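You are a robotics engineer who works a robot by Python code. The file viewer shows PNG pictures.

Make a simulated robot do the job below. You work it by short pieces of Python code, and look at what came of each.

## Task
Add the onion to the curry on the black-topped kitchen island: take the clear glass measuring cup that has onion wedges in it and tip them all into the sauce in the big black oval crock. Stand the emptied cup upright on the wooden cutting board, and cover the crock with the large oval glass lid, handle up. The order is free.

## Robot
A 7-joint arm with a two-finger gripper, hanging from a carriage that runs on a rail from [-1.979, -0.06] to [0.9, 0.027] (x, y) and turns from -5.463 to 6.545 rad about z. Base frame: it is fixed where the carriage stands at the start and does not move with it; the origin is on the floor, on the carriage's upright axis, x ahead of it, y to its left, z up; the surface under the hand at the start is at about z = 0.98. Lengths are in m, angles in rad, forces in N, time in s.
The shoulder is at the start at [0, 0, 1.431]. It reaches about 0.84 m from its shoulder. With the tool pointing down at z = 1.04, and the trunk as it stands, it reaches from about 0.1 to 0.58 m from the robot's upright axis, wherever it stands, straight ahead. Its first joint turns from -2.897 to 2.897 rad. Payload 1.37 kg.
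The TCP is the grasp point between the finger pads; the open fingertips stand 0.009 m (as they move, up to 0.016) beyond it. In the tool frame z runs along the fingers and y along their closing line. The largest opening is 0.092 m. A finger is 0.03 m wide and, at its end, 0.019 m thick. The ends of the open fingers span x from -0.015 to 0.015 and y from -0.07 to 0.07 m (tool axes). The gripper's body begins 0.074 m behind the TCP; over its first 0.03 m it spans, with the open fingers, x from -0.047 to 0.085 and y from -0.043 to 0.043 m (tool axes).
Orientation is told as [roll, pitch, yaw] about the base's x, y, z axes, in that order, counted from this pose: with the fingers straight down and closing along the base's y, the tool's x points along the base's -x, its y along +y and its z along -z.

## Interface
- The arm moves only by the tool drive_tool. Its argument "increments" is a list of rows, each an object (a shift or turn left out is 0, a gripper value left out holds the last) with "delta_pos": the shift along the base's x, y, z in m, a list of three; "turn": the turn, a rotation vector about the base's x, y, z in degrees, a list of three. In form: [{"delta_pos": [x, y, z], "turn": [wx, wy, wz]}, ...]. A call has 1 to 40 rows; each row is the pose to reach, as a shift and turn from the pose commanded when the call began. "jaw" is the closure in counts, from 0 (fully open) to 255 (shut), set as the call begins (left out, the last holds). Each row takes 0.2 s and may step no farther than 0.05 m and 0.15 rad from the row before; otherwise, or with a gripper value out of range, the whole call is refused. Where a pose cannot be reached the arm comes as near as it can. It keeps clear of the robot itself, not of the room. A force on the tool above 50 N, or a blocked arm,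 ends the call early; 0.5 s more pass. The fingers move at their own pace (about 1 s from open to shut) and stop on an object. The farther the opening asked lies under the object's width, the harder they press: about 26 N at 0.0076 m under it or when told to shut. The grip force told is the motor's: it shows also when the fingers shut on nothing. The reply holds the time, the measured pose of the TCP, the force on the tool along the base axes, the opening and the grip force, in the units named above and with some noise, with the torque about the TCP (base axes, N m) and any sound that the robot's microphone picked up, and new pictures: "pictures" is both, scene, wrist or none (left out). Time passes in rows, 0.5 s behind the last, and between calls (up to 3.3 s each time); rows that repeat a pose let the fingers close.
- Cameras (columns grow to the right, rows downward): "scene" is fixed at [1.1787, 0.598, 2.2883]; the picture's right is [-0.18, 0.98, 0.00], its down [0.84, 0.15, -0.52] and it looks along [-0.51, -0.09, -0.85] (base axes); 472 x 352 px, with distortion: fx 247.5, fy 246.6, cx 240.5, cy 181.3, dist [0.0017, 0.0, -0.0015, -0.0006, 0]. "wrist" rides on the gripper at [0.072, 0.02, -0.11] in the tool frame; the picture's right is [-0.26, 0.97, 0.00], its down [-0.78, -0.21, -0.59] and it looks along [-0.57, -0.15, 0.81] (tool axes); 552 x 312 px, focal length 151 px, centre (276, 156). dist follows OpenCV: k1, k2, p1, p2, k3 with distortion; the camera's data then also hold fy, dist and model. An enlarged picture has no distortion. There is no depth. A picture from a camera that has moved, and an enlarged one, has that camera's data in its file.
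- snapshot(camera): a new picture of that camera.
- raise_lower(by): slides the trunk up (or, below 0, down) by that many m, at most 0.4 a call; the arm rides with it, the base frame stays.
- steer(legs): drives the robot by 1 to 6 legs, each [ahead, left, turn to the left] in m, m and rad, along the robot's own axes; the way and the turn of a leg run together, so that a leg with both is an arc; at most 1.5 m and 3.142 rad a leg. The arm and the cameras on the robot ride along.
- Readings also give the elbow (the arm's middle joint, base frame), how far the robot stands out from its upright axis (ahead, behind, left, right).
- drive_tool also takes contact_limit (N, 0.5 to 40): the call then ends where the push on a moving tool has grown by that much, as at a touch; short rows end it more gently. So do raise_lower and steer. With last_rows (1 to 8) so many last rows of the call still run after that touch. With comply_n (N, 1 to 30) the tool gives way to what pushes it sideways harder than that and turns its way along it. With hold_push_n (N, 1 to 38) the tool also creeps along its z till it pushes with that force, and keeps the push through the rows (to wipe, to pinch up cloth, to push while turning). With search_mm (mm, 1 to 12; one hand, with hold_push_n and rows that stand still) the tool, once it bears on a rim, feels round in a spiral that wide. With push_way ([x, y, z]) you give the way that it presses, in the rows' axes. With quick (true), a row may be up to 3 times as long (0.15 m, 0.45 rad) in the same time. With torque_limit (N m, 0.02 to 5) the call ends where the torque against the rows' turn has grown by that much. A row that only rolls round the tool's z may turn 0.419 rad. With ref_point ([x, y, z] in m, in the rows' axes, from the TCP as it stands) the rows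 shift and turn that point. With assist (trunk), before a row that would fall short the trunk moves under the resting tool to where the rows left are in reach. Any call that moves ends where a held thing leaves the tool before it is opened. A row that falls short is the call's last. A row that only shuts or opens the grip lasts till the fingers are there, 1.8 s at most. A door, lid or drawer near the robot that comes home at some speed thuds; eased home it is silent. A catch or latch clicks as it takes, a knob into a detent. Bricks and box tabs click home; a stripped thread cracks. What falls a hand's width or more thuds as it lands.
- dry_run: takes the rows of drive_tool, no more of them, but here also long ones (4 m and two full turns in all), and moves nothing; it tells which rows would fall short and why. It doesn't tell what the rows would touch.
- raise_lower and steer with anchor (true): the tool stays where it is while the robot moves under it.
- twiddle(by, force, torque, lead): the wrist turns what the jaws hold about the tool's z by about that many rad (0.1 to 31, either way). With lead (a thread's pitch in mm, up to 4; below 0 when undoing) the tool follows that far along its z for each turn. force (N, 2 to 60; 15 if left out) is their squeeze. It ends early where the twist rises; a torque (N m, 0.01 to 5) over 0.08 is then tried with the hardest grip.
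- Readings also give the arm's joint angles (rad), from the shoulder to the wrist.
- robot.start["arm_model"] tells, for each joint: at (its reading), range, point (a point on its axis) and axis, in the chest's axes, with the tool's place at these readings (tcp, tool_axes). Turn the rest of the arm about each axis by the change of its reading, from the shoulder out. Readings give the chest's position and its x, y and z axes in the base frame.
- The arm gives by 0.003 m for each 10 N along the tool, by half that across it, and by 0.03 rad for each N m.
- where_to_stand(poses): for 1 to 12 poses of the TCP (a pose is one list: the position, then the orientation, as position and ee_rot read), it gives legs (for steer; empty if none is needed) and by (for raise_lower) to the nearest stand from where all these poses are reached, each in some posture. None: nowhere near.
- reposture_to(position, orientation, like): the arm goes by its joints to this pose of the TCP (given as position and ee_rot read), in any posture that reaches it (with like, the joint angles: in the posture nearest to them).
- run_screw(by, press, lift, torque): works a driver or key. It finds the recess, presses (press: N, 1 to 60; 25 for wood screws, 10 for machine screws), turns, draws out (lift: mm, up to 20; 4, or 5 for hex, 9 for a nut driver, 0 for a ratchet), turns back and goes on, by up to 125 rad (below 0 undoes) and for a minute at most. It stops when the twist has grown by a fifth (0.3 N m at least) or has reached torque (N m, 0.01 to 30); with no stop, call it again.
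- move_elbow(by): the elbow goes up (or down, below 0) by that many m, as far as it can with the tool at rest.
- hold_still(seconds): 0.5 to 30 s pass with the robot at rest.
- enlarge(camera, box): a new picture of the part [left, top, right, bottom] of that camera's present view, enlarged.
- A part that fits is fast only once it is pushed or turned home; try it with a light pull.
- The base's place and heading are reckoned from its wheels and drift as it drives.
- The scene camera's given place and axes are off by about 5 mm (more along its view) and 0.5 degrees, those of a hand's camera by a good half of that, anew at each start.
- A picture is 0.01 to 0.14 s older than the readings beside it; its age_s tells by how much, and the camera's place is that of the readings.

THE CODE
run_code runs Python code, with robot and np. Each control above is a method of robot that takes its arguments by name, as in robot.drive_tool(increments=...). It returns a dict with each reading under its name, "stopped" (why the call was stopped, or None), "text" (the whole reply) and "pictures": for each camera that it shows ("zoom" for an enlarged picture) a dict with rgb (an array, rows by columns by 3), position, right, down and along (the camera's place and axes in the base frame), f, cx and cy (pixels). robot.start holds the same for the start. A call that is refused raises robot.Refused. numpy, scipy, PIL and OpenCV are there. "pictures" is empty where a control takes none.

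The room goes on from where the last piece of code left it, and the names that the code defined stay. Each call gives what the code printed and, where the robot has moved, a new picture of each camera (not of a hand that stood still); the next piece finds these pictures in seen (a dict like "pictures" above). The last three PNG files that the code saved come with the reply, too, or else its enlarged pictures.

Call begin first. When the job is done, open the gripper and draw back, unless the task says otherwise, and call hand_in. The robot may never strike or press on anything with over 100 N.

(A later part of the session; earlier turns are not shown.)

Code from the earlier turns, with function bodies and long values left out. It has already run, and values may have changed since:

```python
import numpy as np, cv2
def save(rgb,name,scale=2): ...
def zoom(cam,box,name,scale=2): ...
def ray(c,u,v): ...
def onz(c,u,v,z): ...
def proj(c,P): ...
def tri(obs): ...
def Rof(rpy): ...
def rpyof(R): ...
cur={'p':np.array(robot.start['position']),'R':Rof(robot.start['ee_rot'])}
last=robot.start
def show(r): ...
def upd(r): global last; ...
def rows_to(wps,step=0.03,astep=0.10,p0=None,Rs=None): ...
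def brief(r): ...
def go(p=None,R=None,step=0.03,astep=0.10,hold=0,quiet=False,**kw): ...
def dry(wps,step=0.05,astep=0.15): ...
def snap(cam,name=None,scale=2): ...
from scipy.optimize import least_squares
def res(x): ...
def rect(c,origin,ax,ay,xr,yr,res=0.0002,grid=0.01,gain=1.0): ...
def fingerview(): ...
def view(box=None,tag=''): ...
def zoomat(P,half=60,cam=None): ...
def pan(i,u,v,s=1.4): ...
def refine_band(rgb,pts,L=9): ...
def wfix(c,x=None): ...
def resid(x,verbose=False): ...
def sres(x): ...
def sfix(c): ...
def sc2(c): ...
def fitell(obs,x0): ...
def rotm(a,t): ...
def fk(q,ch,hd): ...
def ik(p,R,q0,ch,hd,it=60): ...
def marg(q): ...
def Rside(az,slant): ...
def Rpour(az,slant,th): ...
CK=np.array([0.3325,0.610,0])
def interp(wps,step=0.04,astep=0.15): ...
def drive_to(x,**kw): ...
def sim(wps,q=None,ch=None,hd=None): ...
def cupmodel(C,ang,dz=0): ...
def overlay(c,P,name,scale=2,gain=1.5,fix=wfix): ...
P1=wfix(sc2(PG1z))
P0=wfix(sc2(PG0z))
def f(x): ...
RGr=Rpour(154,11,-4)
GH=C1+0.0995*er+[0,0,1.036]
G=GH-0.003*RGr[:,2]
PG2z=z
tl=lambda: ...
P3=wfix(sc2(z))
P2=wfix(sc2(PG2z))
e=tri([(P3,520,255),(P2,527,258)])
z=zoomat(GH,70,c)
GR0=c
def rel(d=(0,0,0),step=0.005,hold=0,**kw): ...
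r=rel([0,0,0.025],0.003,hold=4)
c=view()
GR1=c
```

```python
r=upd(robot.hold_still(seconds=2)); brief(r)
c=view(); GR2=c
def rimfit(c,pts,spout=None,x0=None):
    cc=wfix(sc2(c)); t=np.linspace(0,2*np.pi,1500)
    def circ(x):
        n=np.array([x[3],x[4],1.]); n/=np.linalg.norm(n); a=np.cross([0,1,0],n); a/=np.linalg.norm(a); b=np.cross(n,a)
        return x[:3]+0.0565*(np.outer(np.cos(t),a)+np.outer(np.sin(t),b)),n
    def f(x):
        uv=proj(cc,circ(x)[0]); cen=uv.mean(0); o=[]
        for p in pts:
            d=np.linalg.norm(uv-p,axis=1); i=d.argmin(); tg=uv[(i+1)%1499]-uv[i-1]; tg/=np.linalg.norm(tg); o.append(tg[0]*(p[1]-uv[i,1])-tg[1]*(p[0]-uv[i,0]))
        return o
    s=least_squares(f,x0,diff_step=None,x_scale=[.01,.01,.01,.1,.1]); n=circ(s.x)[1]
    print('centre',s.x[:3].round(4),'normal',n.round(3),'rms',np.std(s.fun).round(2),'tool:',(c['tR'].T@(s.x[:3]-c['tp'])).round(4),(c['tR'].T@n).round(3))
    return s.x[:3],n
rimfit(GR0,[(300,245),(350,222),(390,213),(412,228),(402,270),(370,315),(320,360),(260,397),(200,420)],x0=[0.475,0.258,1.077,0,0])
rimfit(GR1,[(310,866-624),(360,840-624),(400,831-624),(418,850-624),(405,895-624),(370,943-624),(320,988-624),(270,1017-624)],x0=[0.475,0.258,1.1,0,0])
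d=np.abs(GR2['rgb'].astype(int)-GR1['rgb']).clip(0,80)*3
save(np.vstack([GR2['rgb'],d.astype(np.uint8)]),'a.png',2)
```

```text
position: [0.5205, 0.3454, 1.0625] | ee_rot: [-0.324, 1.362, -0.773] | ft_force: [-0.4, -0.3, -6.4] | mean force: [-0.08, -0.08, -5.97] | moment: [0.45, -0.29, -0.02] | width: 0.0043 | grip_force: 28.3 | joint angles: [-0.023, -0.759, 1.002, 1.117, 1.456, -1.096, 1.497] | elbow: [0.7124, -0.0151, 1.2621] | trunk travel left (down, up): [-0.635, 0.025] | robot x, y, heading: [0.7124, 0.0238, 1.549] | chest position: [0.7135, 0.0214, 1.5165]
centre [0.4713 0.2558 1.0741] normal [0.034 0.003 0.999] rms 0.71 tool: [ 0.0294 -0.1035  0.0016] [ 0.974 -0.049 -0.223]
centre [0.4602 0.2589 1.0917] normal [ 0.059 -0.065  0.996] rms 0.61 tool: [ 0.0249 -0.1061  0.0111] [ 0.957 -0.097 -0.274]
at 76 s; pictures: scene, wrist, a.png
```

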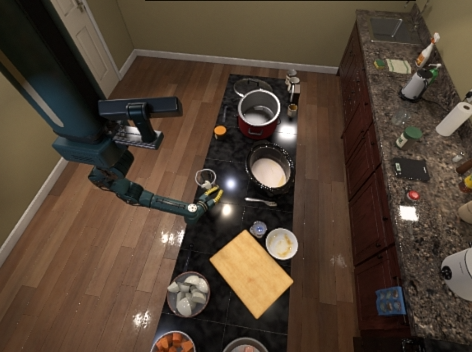

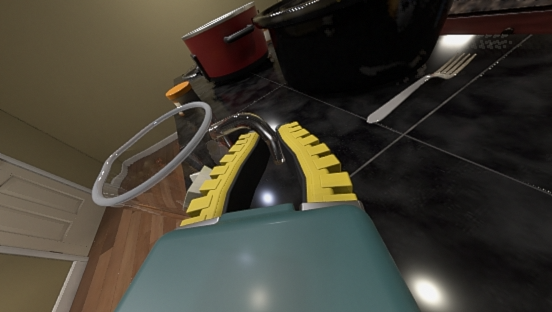

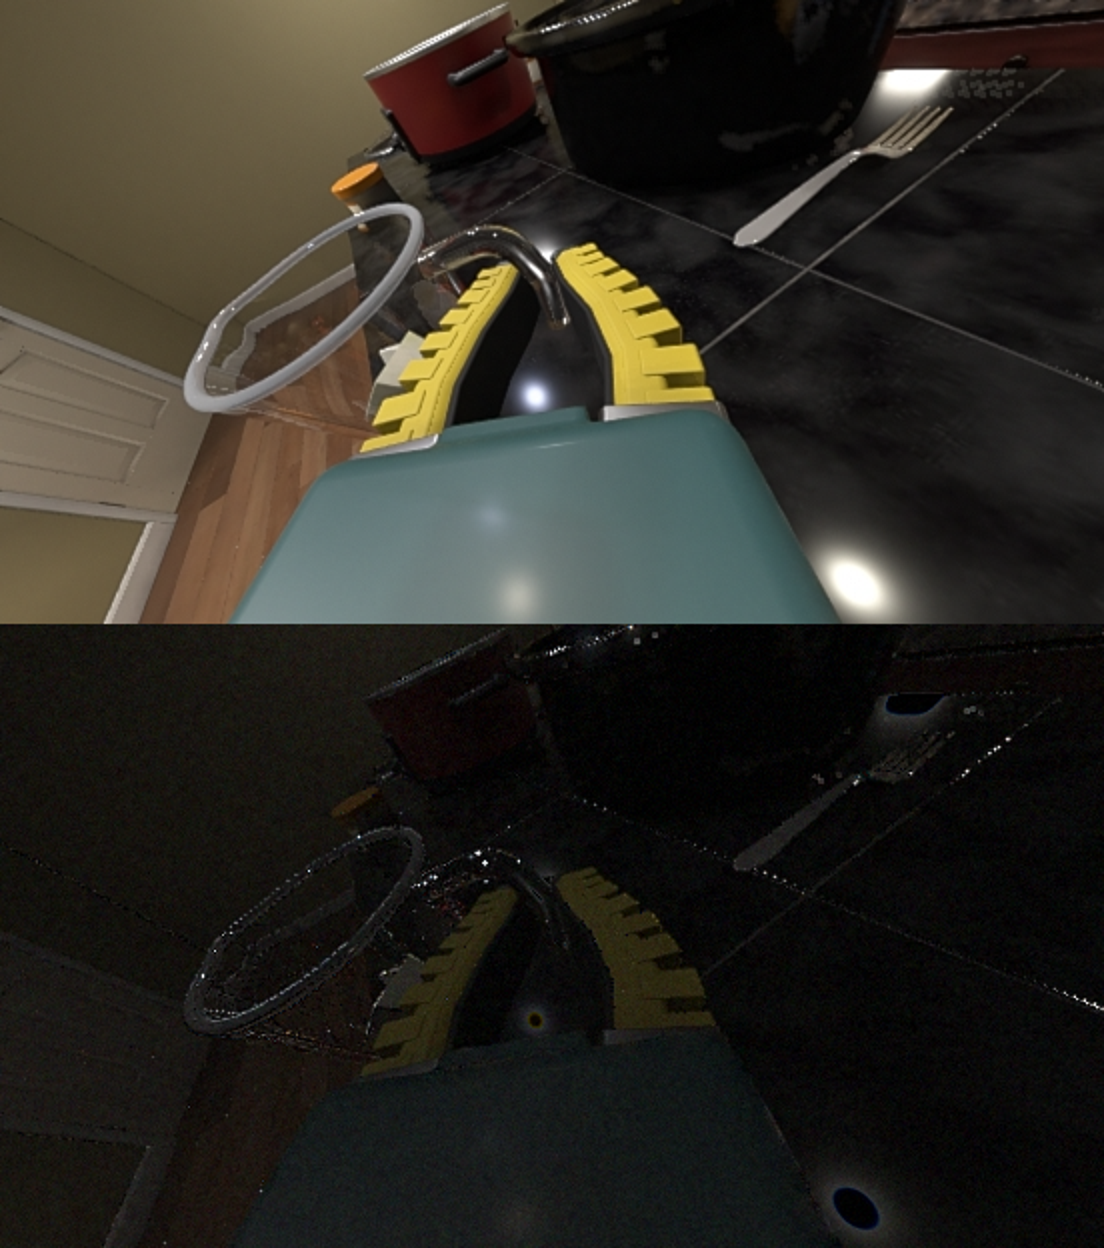

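```python
RL=Rpour(154,11,-6)
r=go([0.53,0.38,1.245],RL,step=0.012,astep=0.04)
def pourpath(az):
    a=np.radians(az+90); sd=np.array([np.cos(a),np.sin(a),0])
    return [(CK-sd*s+[0,0,z],Rpour(az,11,th)) for th,s,z in [(-6,0.10,1.25),(30,0.07,1.28),(60,0.04,1.28),(90,0.0,1.27),(130,-0.02,1.25)]]
for az in (116,130):
  for xr in (0.40,0.47,0.55):
    print(az,xr)
    pp=pourpath(az); dx=np.array([0.713-xr,0.03*(0.713-xr),0])
    q=sim([(pp[0][0]+dx,pp[0][1])])
    q=sim(pp[1:],q,np.array(last['chest position'])-dx)
```

```text
position: [0.5318, 0.3791, 1.2455] | ee_rot: [-0.519, 1.352, -0.957] | ft_force: [-0.2, -1.2, -6.0] | moment: [0.45, -0.31, -0.01] | width: 0.0043 | grip_force: 27.4 | joint angles: [-0.024, -0.995, 1.384, 1.442, 1.258, -1.211, 2.039] | elbow: [0.7147, -0.0156, 1.3006] | trunk travel left (down, up): [-0.635, 0.025] | robot x, y, heading: [0.7124, 0.0238, 1.549] | chest position: [0.7135, 0.0214, 1.5165]
116 0.4
    [ 0.18  0.06  0.92  0.85  1.02 -0.8   2.25] err 0.0 marg 0.29 jump 0.23 pts [[0.74, 0.18, 1.3], [0.76, 0.27, 1.29], [0.84, 0.47, 1.29]]
    [ 0.04 -0.13  1.05  0.97  0.74 -0.64  1.91] err 0.0 marg 0.61 jump 0.07 pts [[0.41, 0.14, 1.3], [0.41, 0.24, 1.29], [0.47, 0.43, 1.32]]
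    [-0.07 -0.2   0.96  1.11  0.54 -0.47  1.57] err 0.0 marg 0.61 jump 0.09 pts [[0.4, 0.11, 1.28], [0.39, 0.21, 1.27], [0.43, 0.41, 1.3]]
    [-0.2  -0.23  0.83  1.21  0.35 -0.25  1.23] err 0.0 marg 0.7 jump 0.09 pts [[0.39, 0.09, 1.26], [0.37, 0.19, 1.24], [0.39, 0.39, 1.27]]
    [-0.19 -0.02  0.31  1.55  0.79 -0.2   0.12] err 0.0 marg 0.76 jump 0.27 pts [[0.39, 0.09, 1.22], [0.37, 0.18, 1.21], [0.38, 0.39, 1.22]]
116 0.47
    [ 0.01 -0.02  0.98  0.87  0.87 -0.67  2.39] err 0.0 marg 0.29 jump 0.23 pts [[0.72, 0.17, 1.3], [0.72, 0.26, 1.29], [0.77, 0.47, 1.29]]
    [-0.14 -0.17  1.1   0.92  0.5  -0.5   2.13] err 0.0 marg 0.55 jump 0.09 pts [[0.46, 0.13, 1.3], [0.44, 0.23, 1.29], [0.47, 0.43, 1.32]]
    [-0.27 -0.2   0.99  1.01  0.13 -0.32  1.96] err 0.0 marg 0.57 jump 0.1 pts [[0.44, 0.12, 1.28], [0.42, 0.21, 1.26], [0.43, 0.41, 1.3]]
    [-0.36 -0.01  0.45  1.27 -0.53 -0.16  2.09] err 0.0 marg 0.69 jump 0.22 pts [[0.44, 0.1, 1.23], [0.41, 0.2, 1.21], [0.39, 0.39, 1.27]]
    [-0.4   0.27 -0.19  1.65 -0.   -0.06  0.88] err 0.027 marg 0.23 jump 0.66 pts [[0.44, 0.1, 1.21], [0.4, 0.19, 1.19], [0.38, 0.39, 1.22]]
116 0.55
    [-0.19 -0.05  1.04  0.79  0.66 -0.5   2.59] err 0.0 marg 0.29 jump 0.23 pts [[0.69, 0.16, 1.3], [0.67, 0.26, 1.29], [0.69, 0.46, 1.29]]
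    [-0.35 -0.13  1.09  0.81  0.08 -0.36  2.53] err 0.0 marg 0.44 jump 0.13 pts [[0.51, 0.14, 1.3], [0.48, 0.23, 1.28], [0.47, 0.43, 1.32]]
    [-0.44  0.03  0.6   1.13 -0.45 -0.32  2.53] err 0.0 marg 0.46 jump 0.15 pts [[0.5, 0.13, 1.26], [0.46, 0.22, 1.24], [0.43, 0.41, 1.3]]
    [-0.48  0.3  -0.04  1.38 -1.2  -0.21  2.76] err 0.0 marg 0.24 jump 0.26 pts [[0.5, 0.13, 1.23], [0.46, 0.21, 1.2], [0.39, 0.39, 1.27]]
    [-0.32  0.37 -0.22  1.49 -2.83 -0.04  3.  ] err 0.214 marg 0.0 jump 0.36 pts [[0.52, 0.13, 1.22], [0.49, 0.22, 1.19], [0.38, 0.39, 1.23]]
130 0.4
    [ 0.24  0.42  0.67  0.66  1.24 -1.04  2.  ] err 0.0 marg 0.29 jump 0.23 pts [[0.77, 0.23, 1.33], [0.79, 0.33, 1.31], [0.87, 0.52, 1.29]]
    [ 0.15  0.14  0.84  0.93  1.06 -0.91  1.62] err 0.0 marg 0.64 jump 0.09 pts [[0.43, 0.18, 1.3], [0.45, 0.28, 1.3], [0.51, 0.47, 1.32]]
    [ 0.08 -0.02  0.83  1.12  1.   -0.77  1.17] err 0.0 marg 0.81 jump 0.12 pts [[0.41, 0.15, 1.28], [0.42, 0.25, 1.28], [0.48, 0.44, 1.3]]
    [ 0.   -0.1   0.69  1.34  1.04 -0.63  0.63] err 0.0 marg 0.83 jump 0.15 pts [[0.4, 0.11, 1.25], [0.41, 0.21, 1.25], [0.44, 0.41, 1.27]]
    [ 0.03  0.03  0.33  1.51  1.35 -0.61 -0.34] err 0.0 marg 0.79 jump 0.2 pts [[0.41, 0.1, 1.23], [0.41, 0.2, 1.22], [0.43, 0.41, 1.22]]
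130 0.47
    [ 0.1   0.29  0.77  0.71  1.16 -0.92  2.09] err 0.0 marg 0.29 jump 0.23 pts [[0.74, 0.22, 1.32], [0.75, 0.32, 1.31], [0.8, 0.52, 1.29]]
    [-0.01  0.05  0.93  0.91  0.94 -0.78  1.72] err 0.0 marg 0.67 jump 0.08 pts [[0.47, 0.17, 1.3], [0.47, 0.27, 1.3], [0.51, 0.47, 1.32]]
    [-0.1  -0.07  0.89  1.09  0.84 -0.62  1.3 ] err 0.0 marg 0.73 jump 0.11 pts [[0.46, 0.14, 1.28], [0.45, 0.24, 1.28], [0.48, 0.44, 1.3]]
    [-0.2  -0.13  0.73  1.28  0.83 -0.46  0.8 ] err 0.0 marg 0.77 jump 0.14 pts [[0.45, 0.11, 1.25], [0.44, 0.21, 1.25], [0.44, 0.41, 1.27]]
    [-0.17  0.03  0.31  1.52  1.21 -0.43 -0.24] err 0.0 marg 0.77 jump 0.23 pts [[0.46, 0.1, 1.23], [0.44, 0.2, 1.22], [0.43, 0.41, 1.22]]
130 0.55
    [-0.08  0.23  0.83  0.71  1.06 -0.77  2.2 ] err 0.0 marg 0.29 jump 0.23 pts [[0.7, 0.21, 1.32], [0.7, 0.31, 1.3], [0.72, 0.51, 1.29]]
    [-0.2   0.03  0.98  0.85  0.77 -0.62  1.87] err 0.0 marg 0.66 jump 0.07 pts [[0.52, 0.17, 1.31], [0.5, 0.27, 1.3], [0.51, 0.47, 1.32]]
    [-0.31 -0.06  0.93  0.97  0.59 -0.44  1.52] err 0.0 marg 0.68 jump 0.09 pts [[0.51, 0.14, 1.29], [0.48, 0.24, 1.28], [0.48, 0.44, 1.3]]
    [-0.42 -0.11  0.82  1.08  0.45 -0.24  1.13] err 0.0 marg 0.73 jump 0.1 pts [[0.51, 0.12, 1.27], [0.47, 0.21, 1.25], [0.44, 0.41, 1.27]]
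    [-0.4   0.1   0.27  1.46  0.91 -0.21  0.  ] err 0.0 marg 0.73 jump 0.27 pts [[0.51, 0.11, 1.23], [0.47, 0.21, 1.22], [0.43, 0.41, 1.22]]
at 79 s; pictures: scene, wrist
```

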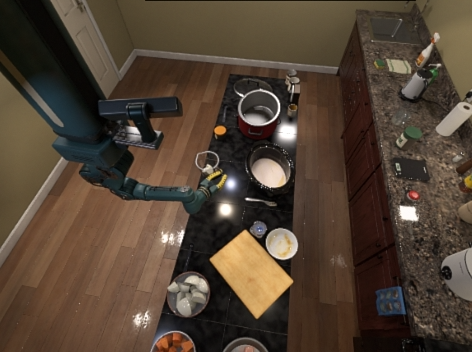

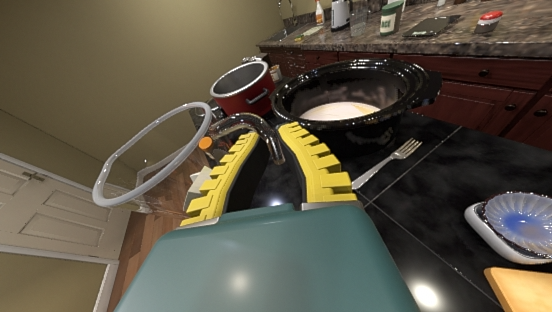

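```python
# cup model in tool frame
cn=np.array([0.957,-0.097,-0.274]); cn/=np.linalg.norm(cn); cc0=np.array([0.025,-0.104,0.011])
cs=cc0-np.array([0,0,0.003]); cs-=cn*(cs@cn); cs/=np.linalg.norm(cs); ct=np.cross(cn,cs)
t=np.linspace(0,2*np.pi,24,endpoint=False)
ring=lambda r,h: cc0+h*cn+r*(np.outer(np.cos(t),cs)+np.outer(np.sin(t),ct))
LIP=cc0+0.068*cs
CUPT=np.vstack([ring(0.06,0),ring(0.052,-0.05),ring(0.044,-0.098),LIP])
def Rcup(spaz,th):
    a=np.radians(spaz); s=np.array([np.cos(a),np.sin(a),0]); n=np.array([0,0,1.]); 
    R=np.array([s,np.cross(n,s),n]).T@np.array([cs,ct,cn])
    return rotm(np.cross(n,s),np.radians(th))@R
CA=np.radians(26.5)
def clear(p,R):
    P=p+CUPT@R.T; d=P-CK; a=d[:,0]*np.cos(CA)+d[:,1]*np.sin(CA); b=-d[:,0]*np.sin(CA)+d[:,1]*np.cos(CA)
    rr=np.hypot(a/0.14,b/0.108); ins=(1-rr)*np.hypot(a,b)/np.maximum(rr,1e-6); up=P[:,2]-1.122
    return np.maximum(ins,up).min(),P[:,2].min()
SPAZ=212; sd=np.array([np.cos(np.radians(SPAZ)),np.sin(np.radians(SPAZ)),0])
POUR=[]
for th,s_,z in [(0,0.07,1.27),(30,0.06,1.21),(55,0.05,1.15),(75,0.04,1.105),(90,0.03,1.08),(105,0.02,1.072),(120,0.01,1.072),(135,0.0,1.072)]:
    R=Rcup(SPAZ,th); p=CK+sd*s_+[0,0,z]-R@LIP; POUR.append((p,R)); print(th,p.round(3),R[:,2].round(2),np.round(clear(p,R),3))
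dx=np.array([0.713-0.42,0.009,0])
q=sim([(POUR[0][0]+dx-[0,0.04,0],POUR[0][1])]); q=sim(POUR,q,np.array(last['chest position'])-dx)
dry([(POUR[0][0]+dx-[0,0.04,0],POUR[0][1])])
```

```text
0 [0.42  0.661 1.239] [-0.64  0.72 -0.27] [0.064 1.172]
30 [0.422 0.662 1.269] [-0.51  0.8  -0.32] [0.049 1.137]
55 [0.396 0.646 1.272] [-0.39  0.87 -0.29] [0.04  1.113]
75 [0.363 0.626 1.262] [-0.31  0.92 -0.23] [0.04  1.103]
90 [0.335 0.608 1.251] [-0.27  0.95 -0.16] [0.044 1.08 ]
105 [0.305 0.589 1.245] [-0.24  0.97 -0.09] [0.042 1.072]
120 [0.276 0.571 1.236] [-0.23  0.97 -0.  ] [0.039 1.072]
135 [0.25  0.555 1.215] [-0.24  0.97  0.08] [0.    1.072]
    [ 0.23  0.1   0.89  0.85  1.1  -1.11  2.15] err 0.0 marg 0.29 jump 0.23 pts [[0.75, 0.18, 1.31], [0.78, 0.28, 1.3], [0.86, 0.47, 1.3]]
    [ 0.21  0.33  0.78  0.67  1.12 -1.06  2.08] err 0.0 marg 0.63 jump 0.12 pts [[0.47, 0.21, 1.33], [0.49, 0.31, 1.31], [0.56, 0.5, 1.3]]
    [ 0.13  0.18  0.9   0.82  0.86 -0.97  1.84] err 0.0 marg 0.64 jump 0.07 pts [[0.45, 0.19, 1.32], [0.46, 0.29, 1.32], [0.53, 0.48, 1.34]]
    [ 0.01 -0.02  0.97  0.99  0.63 -0.8   1.63] err 0.0 marg 0.69 jump 0.08 pts [[0.43, 0.16, 1.3], [0.43, 0.26, 1.3], [0.48, 0.45, 1.34]]
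    [-0.13 -0.16  0.93  1.12  0.39 -0.6   1.5 ] err 0.0 marg 0.7 jump 0.08 pts [[0.41, 0.12, 1.28], [0.4, 0.22, 1.27], [0.43, 0.42, 1.31]]
    [-0.24 -0.22  0.85  1.18  0.14 -0.41  1.49] err 0.0 marg 0.74 jump 0.14 pts [[0.4, 0.1, 1.26], [0.38, 0.19, 1.25], [0.4, 0.4, 1.29]]
    [-0.35 -0.19  0.66  1.24 -0.35 -0.23  1.72] err 0.0 marg 0.82 jump 0.28 pts [[0.4, 0.08, 1.24], [0.37, 0.17, 1.22], [0.36, 0.37, 1.26]]
    [-0.34  0.15 -0.11  1.56 -1.27 -0.09  2.39] err 0.0 marg 0.34 jump 0.59 pts [[0.4, 0.07, 1.21], [0.37, 0.16, 1.17], [0.33, 0.35, 1.24]]
    [-0.24  0.16 -0.22  1.67 -2.74 -0.01  3.  ] err 0.161 marg 0.0 jump 0.91 pts [[0.41, 0.06, 1.21], [0.39, 0.16, 1.17], [0.29, 0.34, 1.21]]
every row is in reach
at 79 s; pictures: scene, wrist
```

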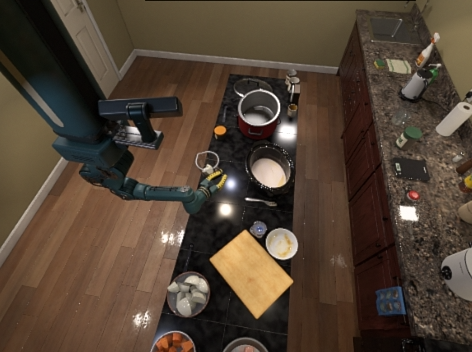

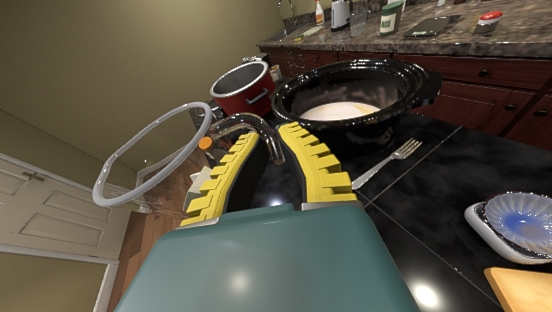

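```python
SPAZ=222; sd=np.array([np.cos(np.radians(SPAZ)),np.sin(np.radians(SPAZ)),0])
POUR=[]
for th,s_,z in [(0,0.07,1.27),(30,0.06,1.21),(55,0.05,1.15),(75,0.04,1.105),(90,0.025,1.08),(105,0.008,1.072),(120,-0.012,1.074),(135,-0.035,1.085)]:
    R=Rcup(SPAZ,th); p=CK+sd*s_+[0,0,z]-R@LIP; POUR.append((p,R)); print(th,p.round(3),R[:,2].round(2),np.round(clear(p,R),3))
XR=0.34
dx=np.array([0.713-XR,0.011,0])
W=(POUR[0][0]+dx-[0.08,0.09,-0.01],POUR[0][1]); print(W[0])
q=sim([W]); q=sim(POUR,q,np.array(last['chest position'])-dx)
dry([W])
```

```text
0 [0.409 0.675 1.239] [-0.76  0.6  -0.27] [0.063 1.172]
30 [0.411 0.677 1.269] [-0.64  0.7  -0.32] [0.046 1.137]
55 [0.389 0.657 1.272] [-0.54  0.79 -0.29] [0.037 1.113]
75 [0.36  0.631 1.262] [-0.47  0.85 -0.23] [0.035 1.103]
90 [0.339 0.612 1.251] [-0.43  0.89 -0.16] [0.035 1.08 ]
105 [0.318 0.593 1.245] [-0.41  0.91 -0.09] [0.037 1.072]
120 [0.3   0.577 1.238] [-0.4   0.92 -0.  ] [0.041 1.074]
135 [0.287 0.565 1.228] [-0.4   0.91  0.08] [0.046 1.085]
[0.70240356 0.59641812 1.24900618]
    [ 0.27  0.09  0.91  0.89  1.18 -1.32  2.09] err 0.0 marg 0.29 jump 0.23 pts [[0.76, 0.18, 1.31], [0.79, 0.27, 1.3], [0.87, 0.46, 1.31]]
    [ 0.37  1.19 -0.17  0.5   1.3  -1.29  1.7 ] err 0.0 marg 0.28 jump 0.62 pts [[0.45, 0.28, 1.41], [0.49, 0.37, 1.37], [0.58, 0.54, 1.3]]
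    [ 0.32  0.67  0.36  0.83  1.1  -1.23  1.58] err 0.0 marg 0.28 jump 0.33 pts [[0.42, 0.24, 1.34], [0.46, 0.34, 1.34], [0.55, 0.52, 1.34]]
    [ 0.25  0.35  0.54  1.09  0.96 -1.1   1.33] err 0.0 marg 0.78 jump 0.12 pts [[0.39, 0.2, 1.3], [0.42, 0.3, 1.3], [0.51, 0.48, 1.34]]
    [ 0.17  0.11  0.62  1.27  0.88 -0.94  1.07] err 0.0 marg 0.91 jump 0.09 pts [[0.37, 0.15, 1.27], [0.39, 0.25, 1.27], [0.46, 0.44, 1.31]]
    [ 0.11 -0.02  0.6   1.38  0.86 -0.8   0.83] err 0.0 marg 1.04 jump 0.12 pts [[0.36, 0.12, 1.25], [0.37, 0.22, 1.25], [0.43, 0.41, 1.29]]
    [ 0.05 -0.1   0.54  1.5   0.87 -0.67  0.57] err 0.0 marg 0.99 jump 0.14 pts [[0.35, 0.09, 1.24], [0.35, 0.19, 1.24], [0.41, 0.39, 1.26]]
    [ 0.02 -0.13  0.43  1.6   0.96 -0.55  0.23] err 0.0 marg 0.88 jump 0.18 pts [[0.34, 0.07, 1.22], [0.35, 0.17, 1.22], [0.39, 0.37, 1.24]]
    [ 0.02 -0.1   0.29  1.67  1.18 -0.5  -0.22] err 0.0 marg 0.74 jump 0.24 pts [[0.34, 0.06, 1.21], [0.35, 0.16, 1.21], [0.38, 0.36, 1.21]]
every row is in reach
at 79 s; pictures: scene, wrist
```

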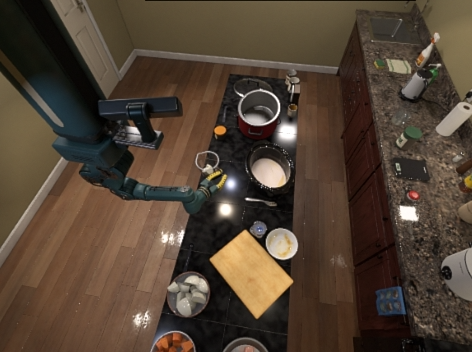

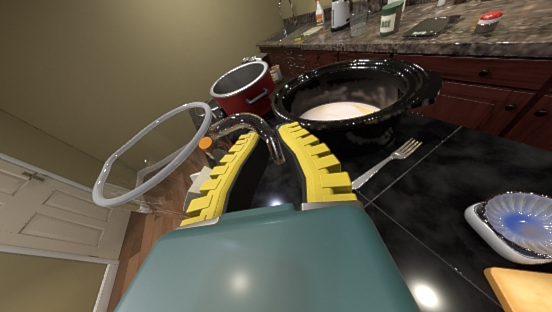

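```python
r=go([0.72,0.625,1.255],POUR[0][1],step=0.012,astep=0.03)
c=view()
r=drive_to(0.38)
c=view(); brief(last)
def ell(c,a,b,z,ang,n=60):
    t=np.linspace(0,2*np.pi,n); return np.stack([c[0]+a*np.cos(t)*np.cos(ang)-b*np.sin(t)*np.sin(ang),c[1]+a*np.cos(t)*np.sin(ang)+b*np.sin(t)*np.cos(ang),0*t+z],1)
zs=robot.enlarge(camera='scene',box=[200,110,320,200])['pictures']['zoom']
overlay(zs,cur['p']+CUPT@cur['R'].T,'a.png',fix=sfix)
overlay(c,np.vstack([ell(CK,0.174,0.142,1.121,CA),cur['p']+CUPT@cur['R'].T]),'b.png')
dry(POUR[1:],step=0.1,astep=0.3)
```

```text
position: [0.721, 0.625, 1.2535] | ee_rot: [-0.334, 1.277, -1.02] | ft_force: [-0.7, -0.4, -5.8] | moment: [0.36, -0.4, -0.01] | width: 0.0044 | grip_force: 28.8 | joint angles: [0.297, 0.25, 0.929, 0.621, 1.208, -1.302, 1.997] | elbow: [0.7758, 0.2084, 1.3382] | trunk travel left (down, up): [-0.635, 0.025] | robot x, y, heading: [0.7124, 0.0238, 1.549] | chest position: [0.7134, 0.0213, 1.5165]
position: [0.3864, 0.6141, 1.2548] | ee_rot: [-0.334, 1.278, -1.023] | ft_force: [0.2, 0.5, -6.0] | moment: [0.31, -0.45, 0.0] | width: 0.0044 | grip_force: 27.9 | joint angles: [0.295, 0.251, 0.927, 0.62, 1.208, -1.302, 1.997] | elbow: [0.4367, 0.1968, 1.3408] | trunk travel left (down, up): [-0.635, 0.025] | robot x, y, heading: [0.3741, 0.013, 1.546] | chest position: [0.3769, 0.0113, 1.5164]
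position: [0.3852, 0.6142, 1.2533] | ee_rot: [-0.336, 1.278, -1.023] | ft_force: [0.6, 0.6, -6.7] | mean force: [0.36, 0.26, -6.21] | moment: [0.35, -0.43, 0.01] | width: 0.0044 | grip_force: 27.5 | joint angles: [0.295, 0.251, 0.929, 0.62, 1.208, -1.302, 1.997] | elbow: [0.4375, 0.1972, 1.3389] | trunk travel left (down, up): [-0.635, 0.025] | robot x, y, heading: [0.3737, 0.013, 1.546] | chest position: [0.3764, 0.0112, 1.5164]
every row is in reach
at 89 s; pictures: scene, wrist, a.png, b.png
```

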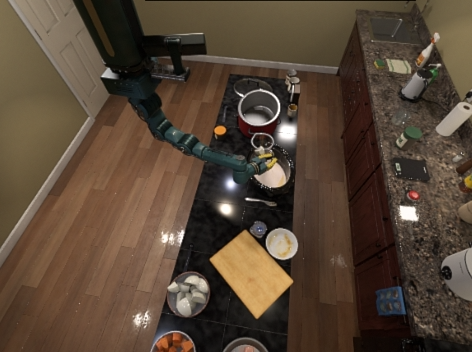

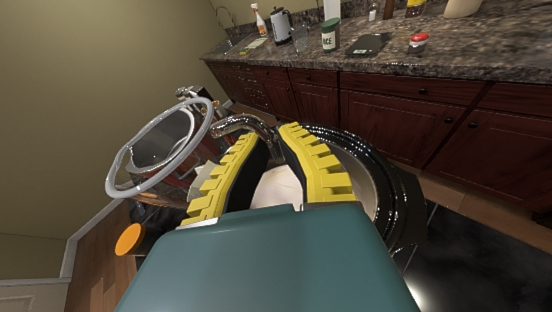

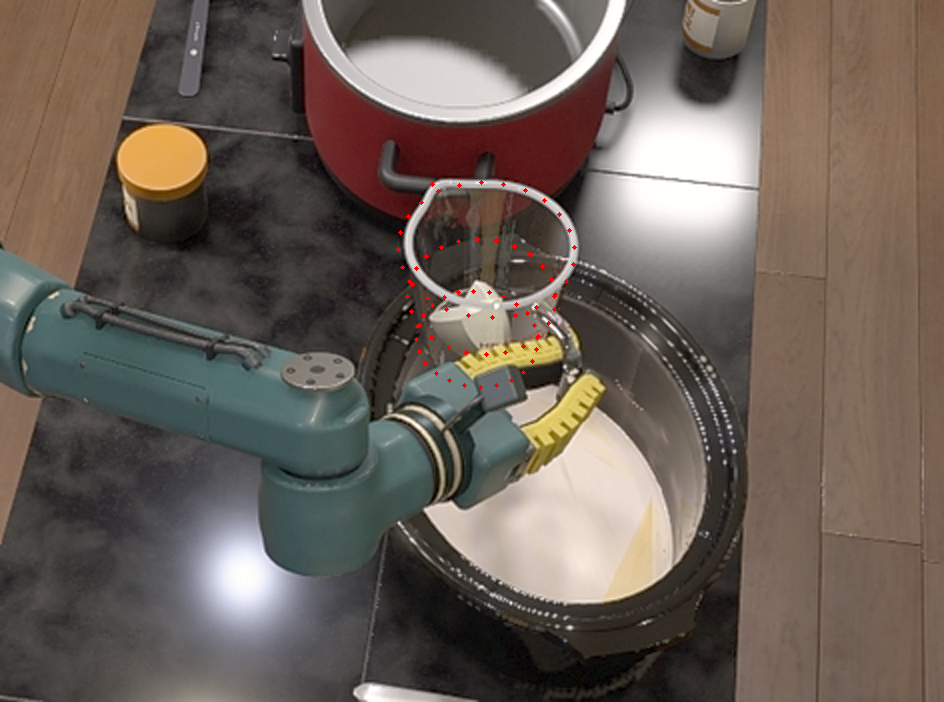

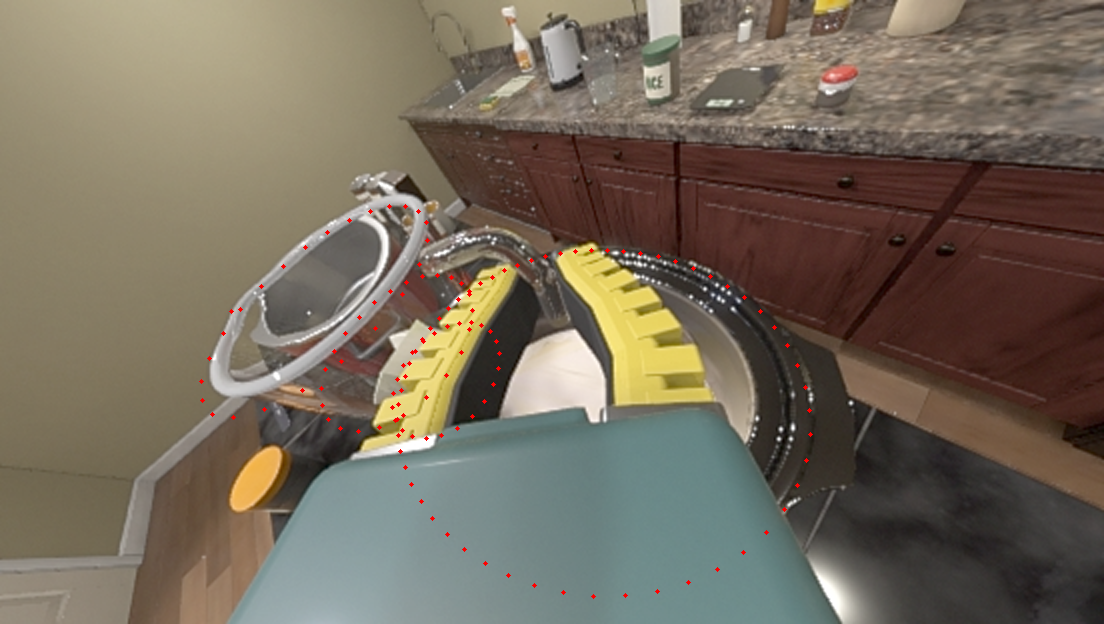

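```python
def autorim(c,cen,nrm,name=None):
    # refine rim pose (tool frame in, tool frame out) from the white band
    cc=wfix(c); g=c['rgb'].min(2).astype(float)-1.0*(c['rgb'].max(2).astype(float)-c['rgb'].min(2))
    return None
cA=c
z=dict(robot.enlarge(camera='wrist',box=[80,80,300,204])['pictures']['zoom']); z['tp']=c['tp']; z['tR']=c['tR']; save(z['rgb'],'a.png',2); zA=z
rimfit(c,[(320,236),(360,212),(400,200),(421,215),(408,262),(375,308),(330,350),(285,377)],x0=list(cur['p']+cur['R']@cc0)+[0,0])
```

```text
centre [0.2985 0.5533 1.283 ] normal [-0.01  -0.035  0.999] rms 0.37 tool: [ 0.0265 -0.1048  0.0206] [ 0.95  -0.128 -0.286]
at 89 s; pictures: a.png
```

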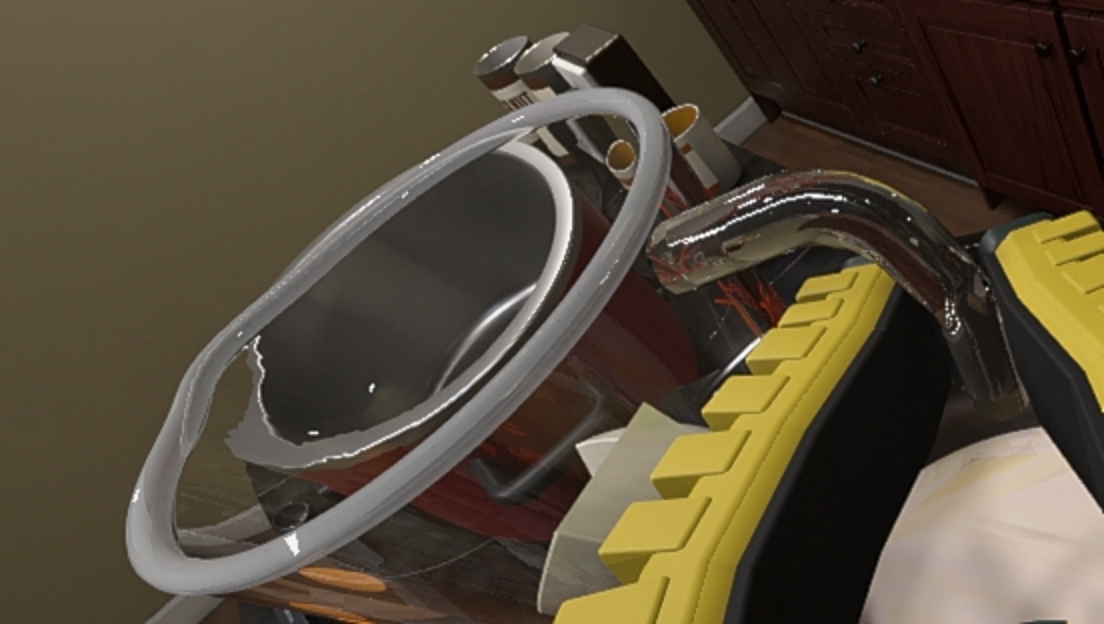

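```python
def setcup(c0,n):
    global cn,cc0,cs,ct,LIP,CUPT
    cn=np.array(n)/np.linalg.norm(n); cc0=np.array(c0)
    cs=cc0-np.array([0,0,0.004]); cs-=cn*(cs@cn); cs/=np.linalg.norm(cs); ct=np.cross(cn,cs)
    t=np.linspace(0,2*np.pi,24,endpoint=False)
    ring=lambda r,h: cc0+h*cn+r*(np.outer(np.cos(t),cs)+np.outer(np.sin(t),ct))
    LIP=cc0+0.068*cs; CUPT=np.vstack([ring(0.06,0),ring(0.052,-0.05),ring(0.044,-0.098),LIP])
setcup([0.026,-0.104,0.019],[0.952,-0.115,-0.283])
SPAZ=216; sd=np.array([np.cos(np.radians(SPAZ)),np.sin(np.radians(SPAZ)),0])
TAB=[(0,0.07,1.27),(30,0.06,1.21),(55,0.05,1.15),(75,0.04,1.105),(90,0.025,1.08),(105,0.008,1.072),(120,-0.012,1.074),(135,-0.035,1.085)]
def ppose(th):
    T=np.array(TAB); s_=np.interp(th,T[:,0],T[:,1]); z=np.interp(th,T[:,0],T[:,2]); R=Rcup(SPAZ,th)
    return CK+sd*s_+[0,0,z]-R@LIP,R
def gopath(wps,step=0.01,astep=0.05,hold=0,**kw):
    rows=rows_to(wps,step,astep); rows+=[rows[-1]]*hold
    r=upd(robot.drive_tool(increments=rows,**kw)); brief(r); return r
def pourlook():
    c=view()
    zs=robot.enlarge(camera='scene',box=[220,125,310,193])['pictures']['zoom']; save(zs['rgb'],'a.png',2)
    overlay(c,np.vstack([ell(CK,0.174,0.142,1.121,CA),cur['p']+CUPT[:24]@cur['R'].T]),'b.png'); return c
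print([np.round(clear(*ppose(t)),3) for t in (30,55,75,90,105,120,135)])
sim([ppose(t) for t in (30,55,75,90,105,120,135)])
gopath([ppose(30),ppose(55)],contact_limit=10)
c=pourlook()
```

```text
[array([0.048, 1.137]), array([0.037, 1.113]), array([0.038, 1.103]), array([0.038, 1.08 ]), array([0.04 , 1.072]), array([0.042, 1.074]), array([0.046, 1.085])]
    [ 0.25  0.44  0.73  0.7   0.99 -1.16  1.68] err 0.0 marg 0.61 jump 0.09 pts [[0.44, 0.23, 1.35], [0.46, 0.32, 1.34], [0.55, 0.51, 1.35]]
    [ 0.15  0.15  0.87  0.95  0.78 -1.02  1.48] err 0.0 marg 0.68 jump 0.11 pts [[0.41, 0.18, 1.31], [0.42, 0.28, 1.31], [0.5, 0.47, 1.35]]
    [ 0.02 -0.07  0.91  1.12  0.6  -0.82  1.3 ] err 0.0 marg 0.74 jump 0.08 pts [[0.38, 0.14, 1.28], [0.39, 0.24, 1.29], [0.45, 0.43, 1.33]]
    [-0.07 -0.18  0.86  1.24  0.47 -0.65  1.17] err 0.0 marg 0.75 jump 0.09 pts [[0.37, 0.11, 1.26], [0.37, 0.21, 1.26], [0.41, 0.41, 1.3]]
    [-0.18 -0.24  0.78  1.32  0.3  -0.46  1.08] err 0.0 marg 0.81 jump 0.1 pts [[0.37, 0.08, 1.25], [0.35, 0.18, 1.24], [0.38, 0.38, 1.28]]
    [-0.26 -0.26  0.67  1.35  0.08 -0.25  1.04] err 0.0 marg 0.89 jump 0.12 pts [[0.36, 0.06, 1.24], [0.34, 0.16, 1.22], [0.35, 0.36, 1.25]]
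    [-0.3  -0.03  0.15  1.53 -0.42 -0.04  1.3 ] err 0.0 marg 0.6 jump 0.43 pts [[0.36, 0.06, 1.21], [0.34, 0.15, 1.18], [0.34, 0.35, 1.22]]
position: [0.3963, 0.6491, 1.2747] | ee_rot: [1.117, 0.629, 0.245] | ft_force: [0.4, 0.6, -6.7] | moment: [0.17, -0.23, -0.01] | width: 0.0044 | grip_force: 27.9 | joint angles: [0.152, 0.124, 0.958, 0.862, 0.796, -1.005, 1.461] | elbow: [0.4072, 0.1834, 1.3216] | trunk travel left (down, up): [-0.635, 0.025] | robot x, y, heading: [0.3736, 0.013, 1.546] | chest position: [0.3747, 0.0105, 1.5166]
at 94 s; pictures: scene, wrist, a.png, b.png
```

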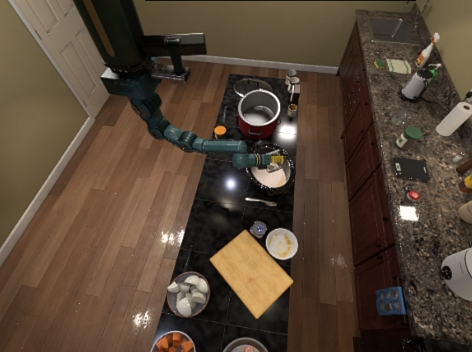

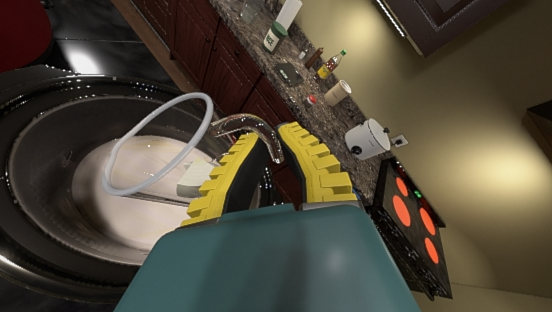

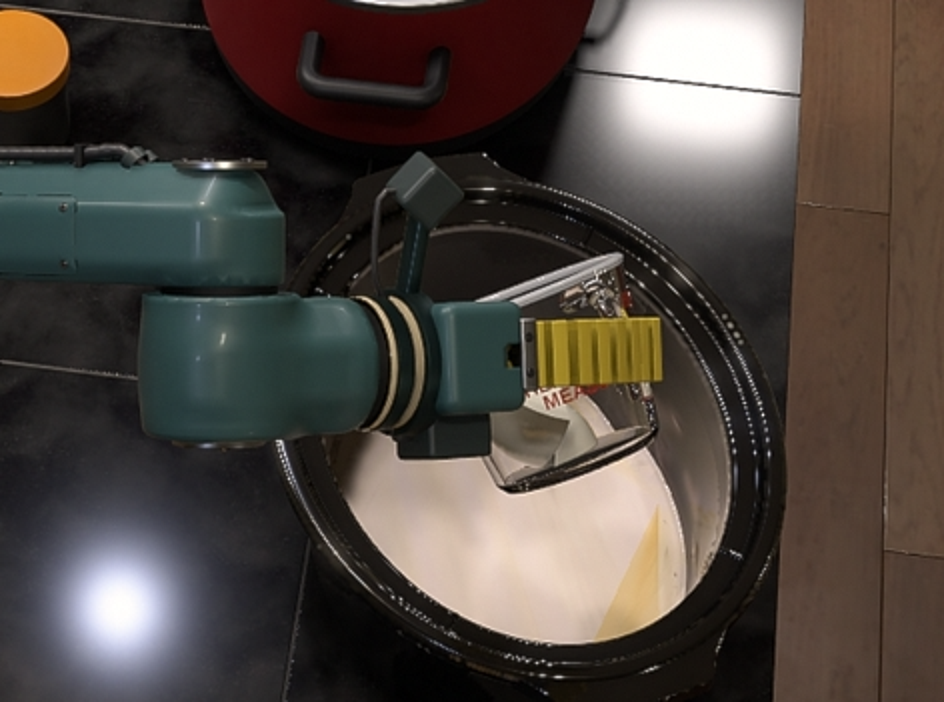

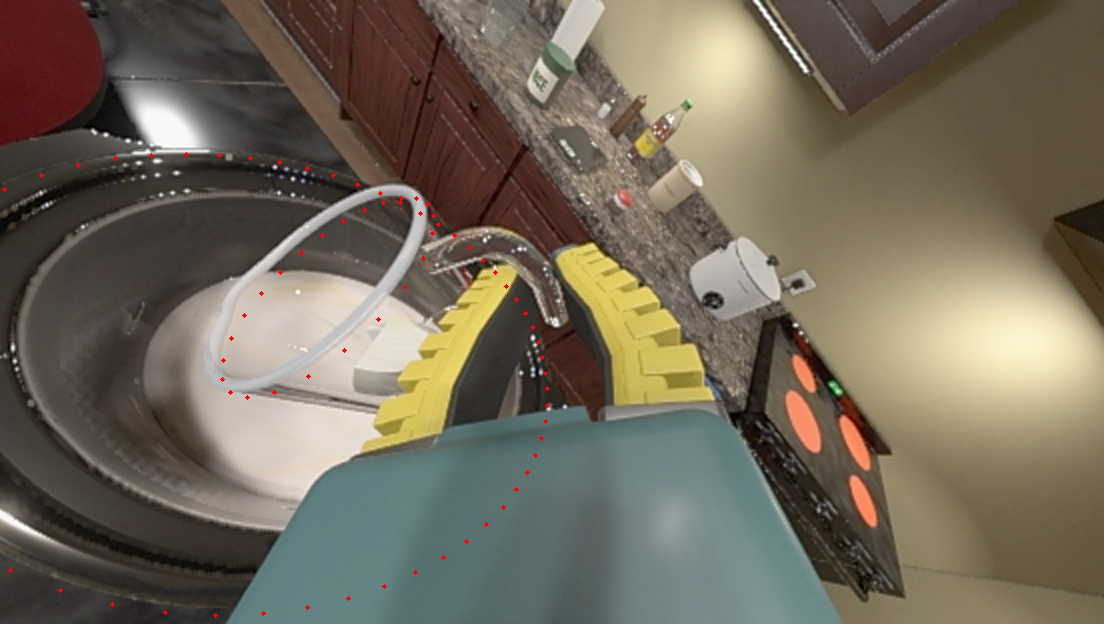

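```python
gopath([ppose(75),ppose(90),ppose(100)],astep=0.04,contact_limit=10,hold=3)
c=pourlook(); brief(last)
```

```text
position: [0.3257, 0.5999, 1.2493] | ee_rot: [1.389, -0.119, 0.323] | ft_force: [0.3, 0.8, -5.5] | mean force: [-0.05, 0.06, -5.76] | moment: [-0.08, 0.09, -0.05] | width: 0.0033 | grip_force: 28.2 | joint angles: [-0.131, -0.288, 0.955, 1.183, 0.408, -0.497, 1.051] | elbow: [0.3646, 0.0884, 1.2659] | trunk travel left (down, up): [-0.635, 0.025] | robot x, y, heading: [0.3736, 0.013, 1.546] | chest position: [0.3747, 0.0105, 1.5166]
position: [0.3257, 0.5996, 1.249] | ee_rot: [1.39, -0.119, 0.323] | ft_force: [-0.2, 0.6, -5.8] | mean force: [-0.08, 0.18, -5.87] | moment: [-0.1, 0.1, 0.02] | width: 0.0033 | grip_force: 28.2 | joint angles: [-0.131, -0.29, 0.955, 1.183, 0.408, -0.496, 1.051] | elbow: [0.3646, 0.0884, 1.2659] | trunk travel left (down, up): [-0.635, 0.025] | robot x, y, heading: [0.3736, 0.013, 1.546] | chest position: [0.3747, 0.0105, 1.5166]
at 100 s; pictures: scene, wrist, a.png, b.png
```

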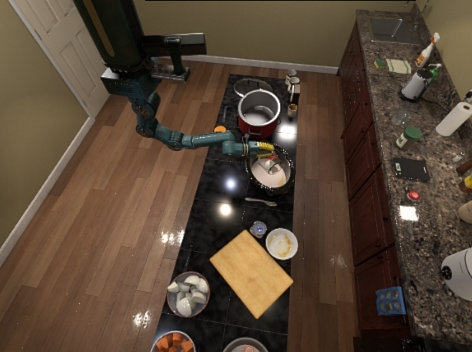

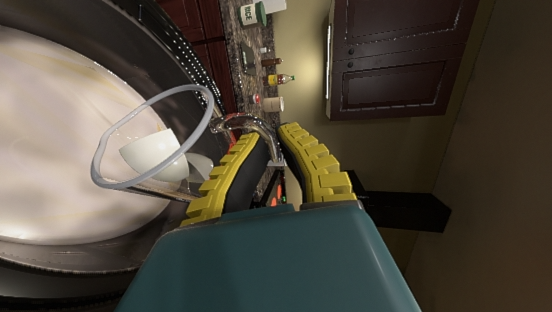

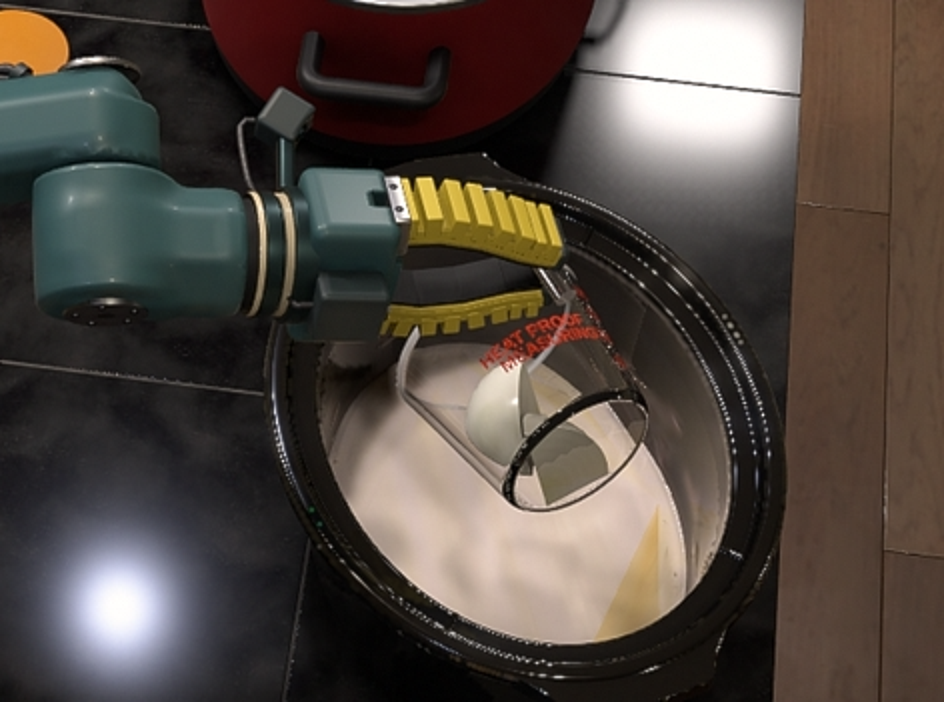

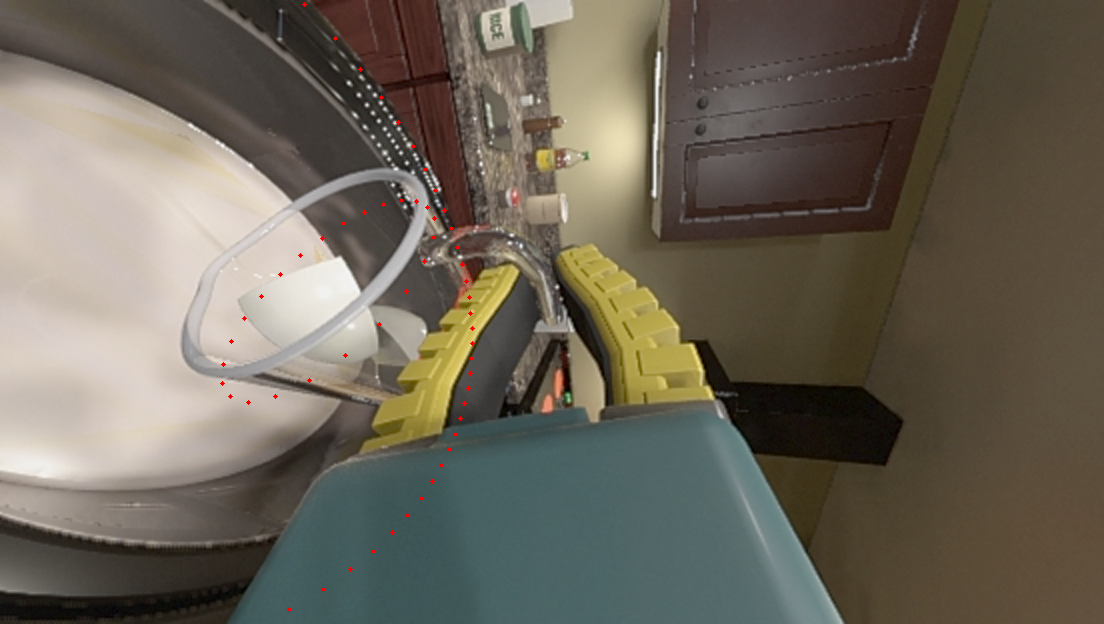

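```python
def ppose2(th,az):
    global SPAZ,sd
    SPAZ=az; sd=np.array([np.cos(np.radians(az)),np.sin(np.radians(az)),0]); return ppose(th)
W=[ppose2(110,220),ppose2(122,224)]
sim(W+[ppose2(135,229)]); print([np.round(clear(*w),3) for w in W+[ppose2(135,229)]])
gopath(W,astep=0.025,contact_limit=10,hold=4)
c=pourlook(); brief(last)
```

```text
[-0.14 -0.28  0.82  1.33  0.51 -0.47  0.79] err 0.0 marg 0.73 jump 0.14 pts [[0.37, 0.08, 1.25], [0.36, 0.18, 1.24], [0.39, 0.38, 1.27]]
    [-0.12 -0.25  0.64  1.48  0.73 -0.46  0.4 ] err 0.0 marg 0.86 jump 0.21 pts [[0.37, 0.06, 1.23], [0.36, 0.16, 1.23], [0.39, 0.37, 1.25]]
    [-0.04 -0.16  0.41  1.63  1.09 -0.53 -0.14] err 0.0 marg 0.86 jump 0.27 pts [[0.37, 0.06, 1.22], [0.37, 0.16, 1.21], [0.4, 0.36, 1.22]]
[array([0.038, 1.073]), array([0.04 , 1.075]), array([0.045, 1.085])]
position: [0.2987, 0.5729, 1.2386] | ee_rot: [1.51, -0.481, 0.419] | ft_force: [0.1, 0.3, -5.2] | mean force: [-0.43, 0.05, -5.25] | moment: [-0.21, 0.17, 0.01] | width: 0.0024 | grip_force: 27.9 | joint angles: [-0.126, -0.312, 0.773, 1.388, 0.737, -0.435, 0.386] | elbow: [0.3713, 0.0627, 1.2431] | trunk travel left (down, up): [-0.635, 0.025] | robot x, y, heading: [0.3736, 0.013, 1.546] | chest position: [0.3747, 0.0105, 1.5166]
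position: [0.2987, 0.5729, 1.2385] | ee_rot: [1.51, -0.481, 0.419] | ft_force: [-0.3, -0.5, -5.8] | mean force: [0.13, 0.26, -5.34] | moment: [-0.19, 0.16, 0.01] | width: 0.0024 | grip_force: 27.8 | joint angles: [-0.126, -0.312, 0.773, 1.388, 0.737, -0.435, 0.386] | elbow: [0.3701, 0.0623, 1.2418] | trunk travel left (down, up): [-0.635, 0.025] | robot x, y, heading: [0.3736, 0.013, 1.546] | chest position: [0.3747, 0.0105, 1.5166]
at 105 s; pictures: scene, wrist, a.png, b.png
```

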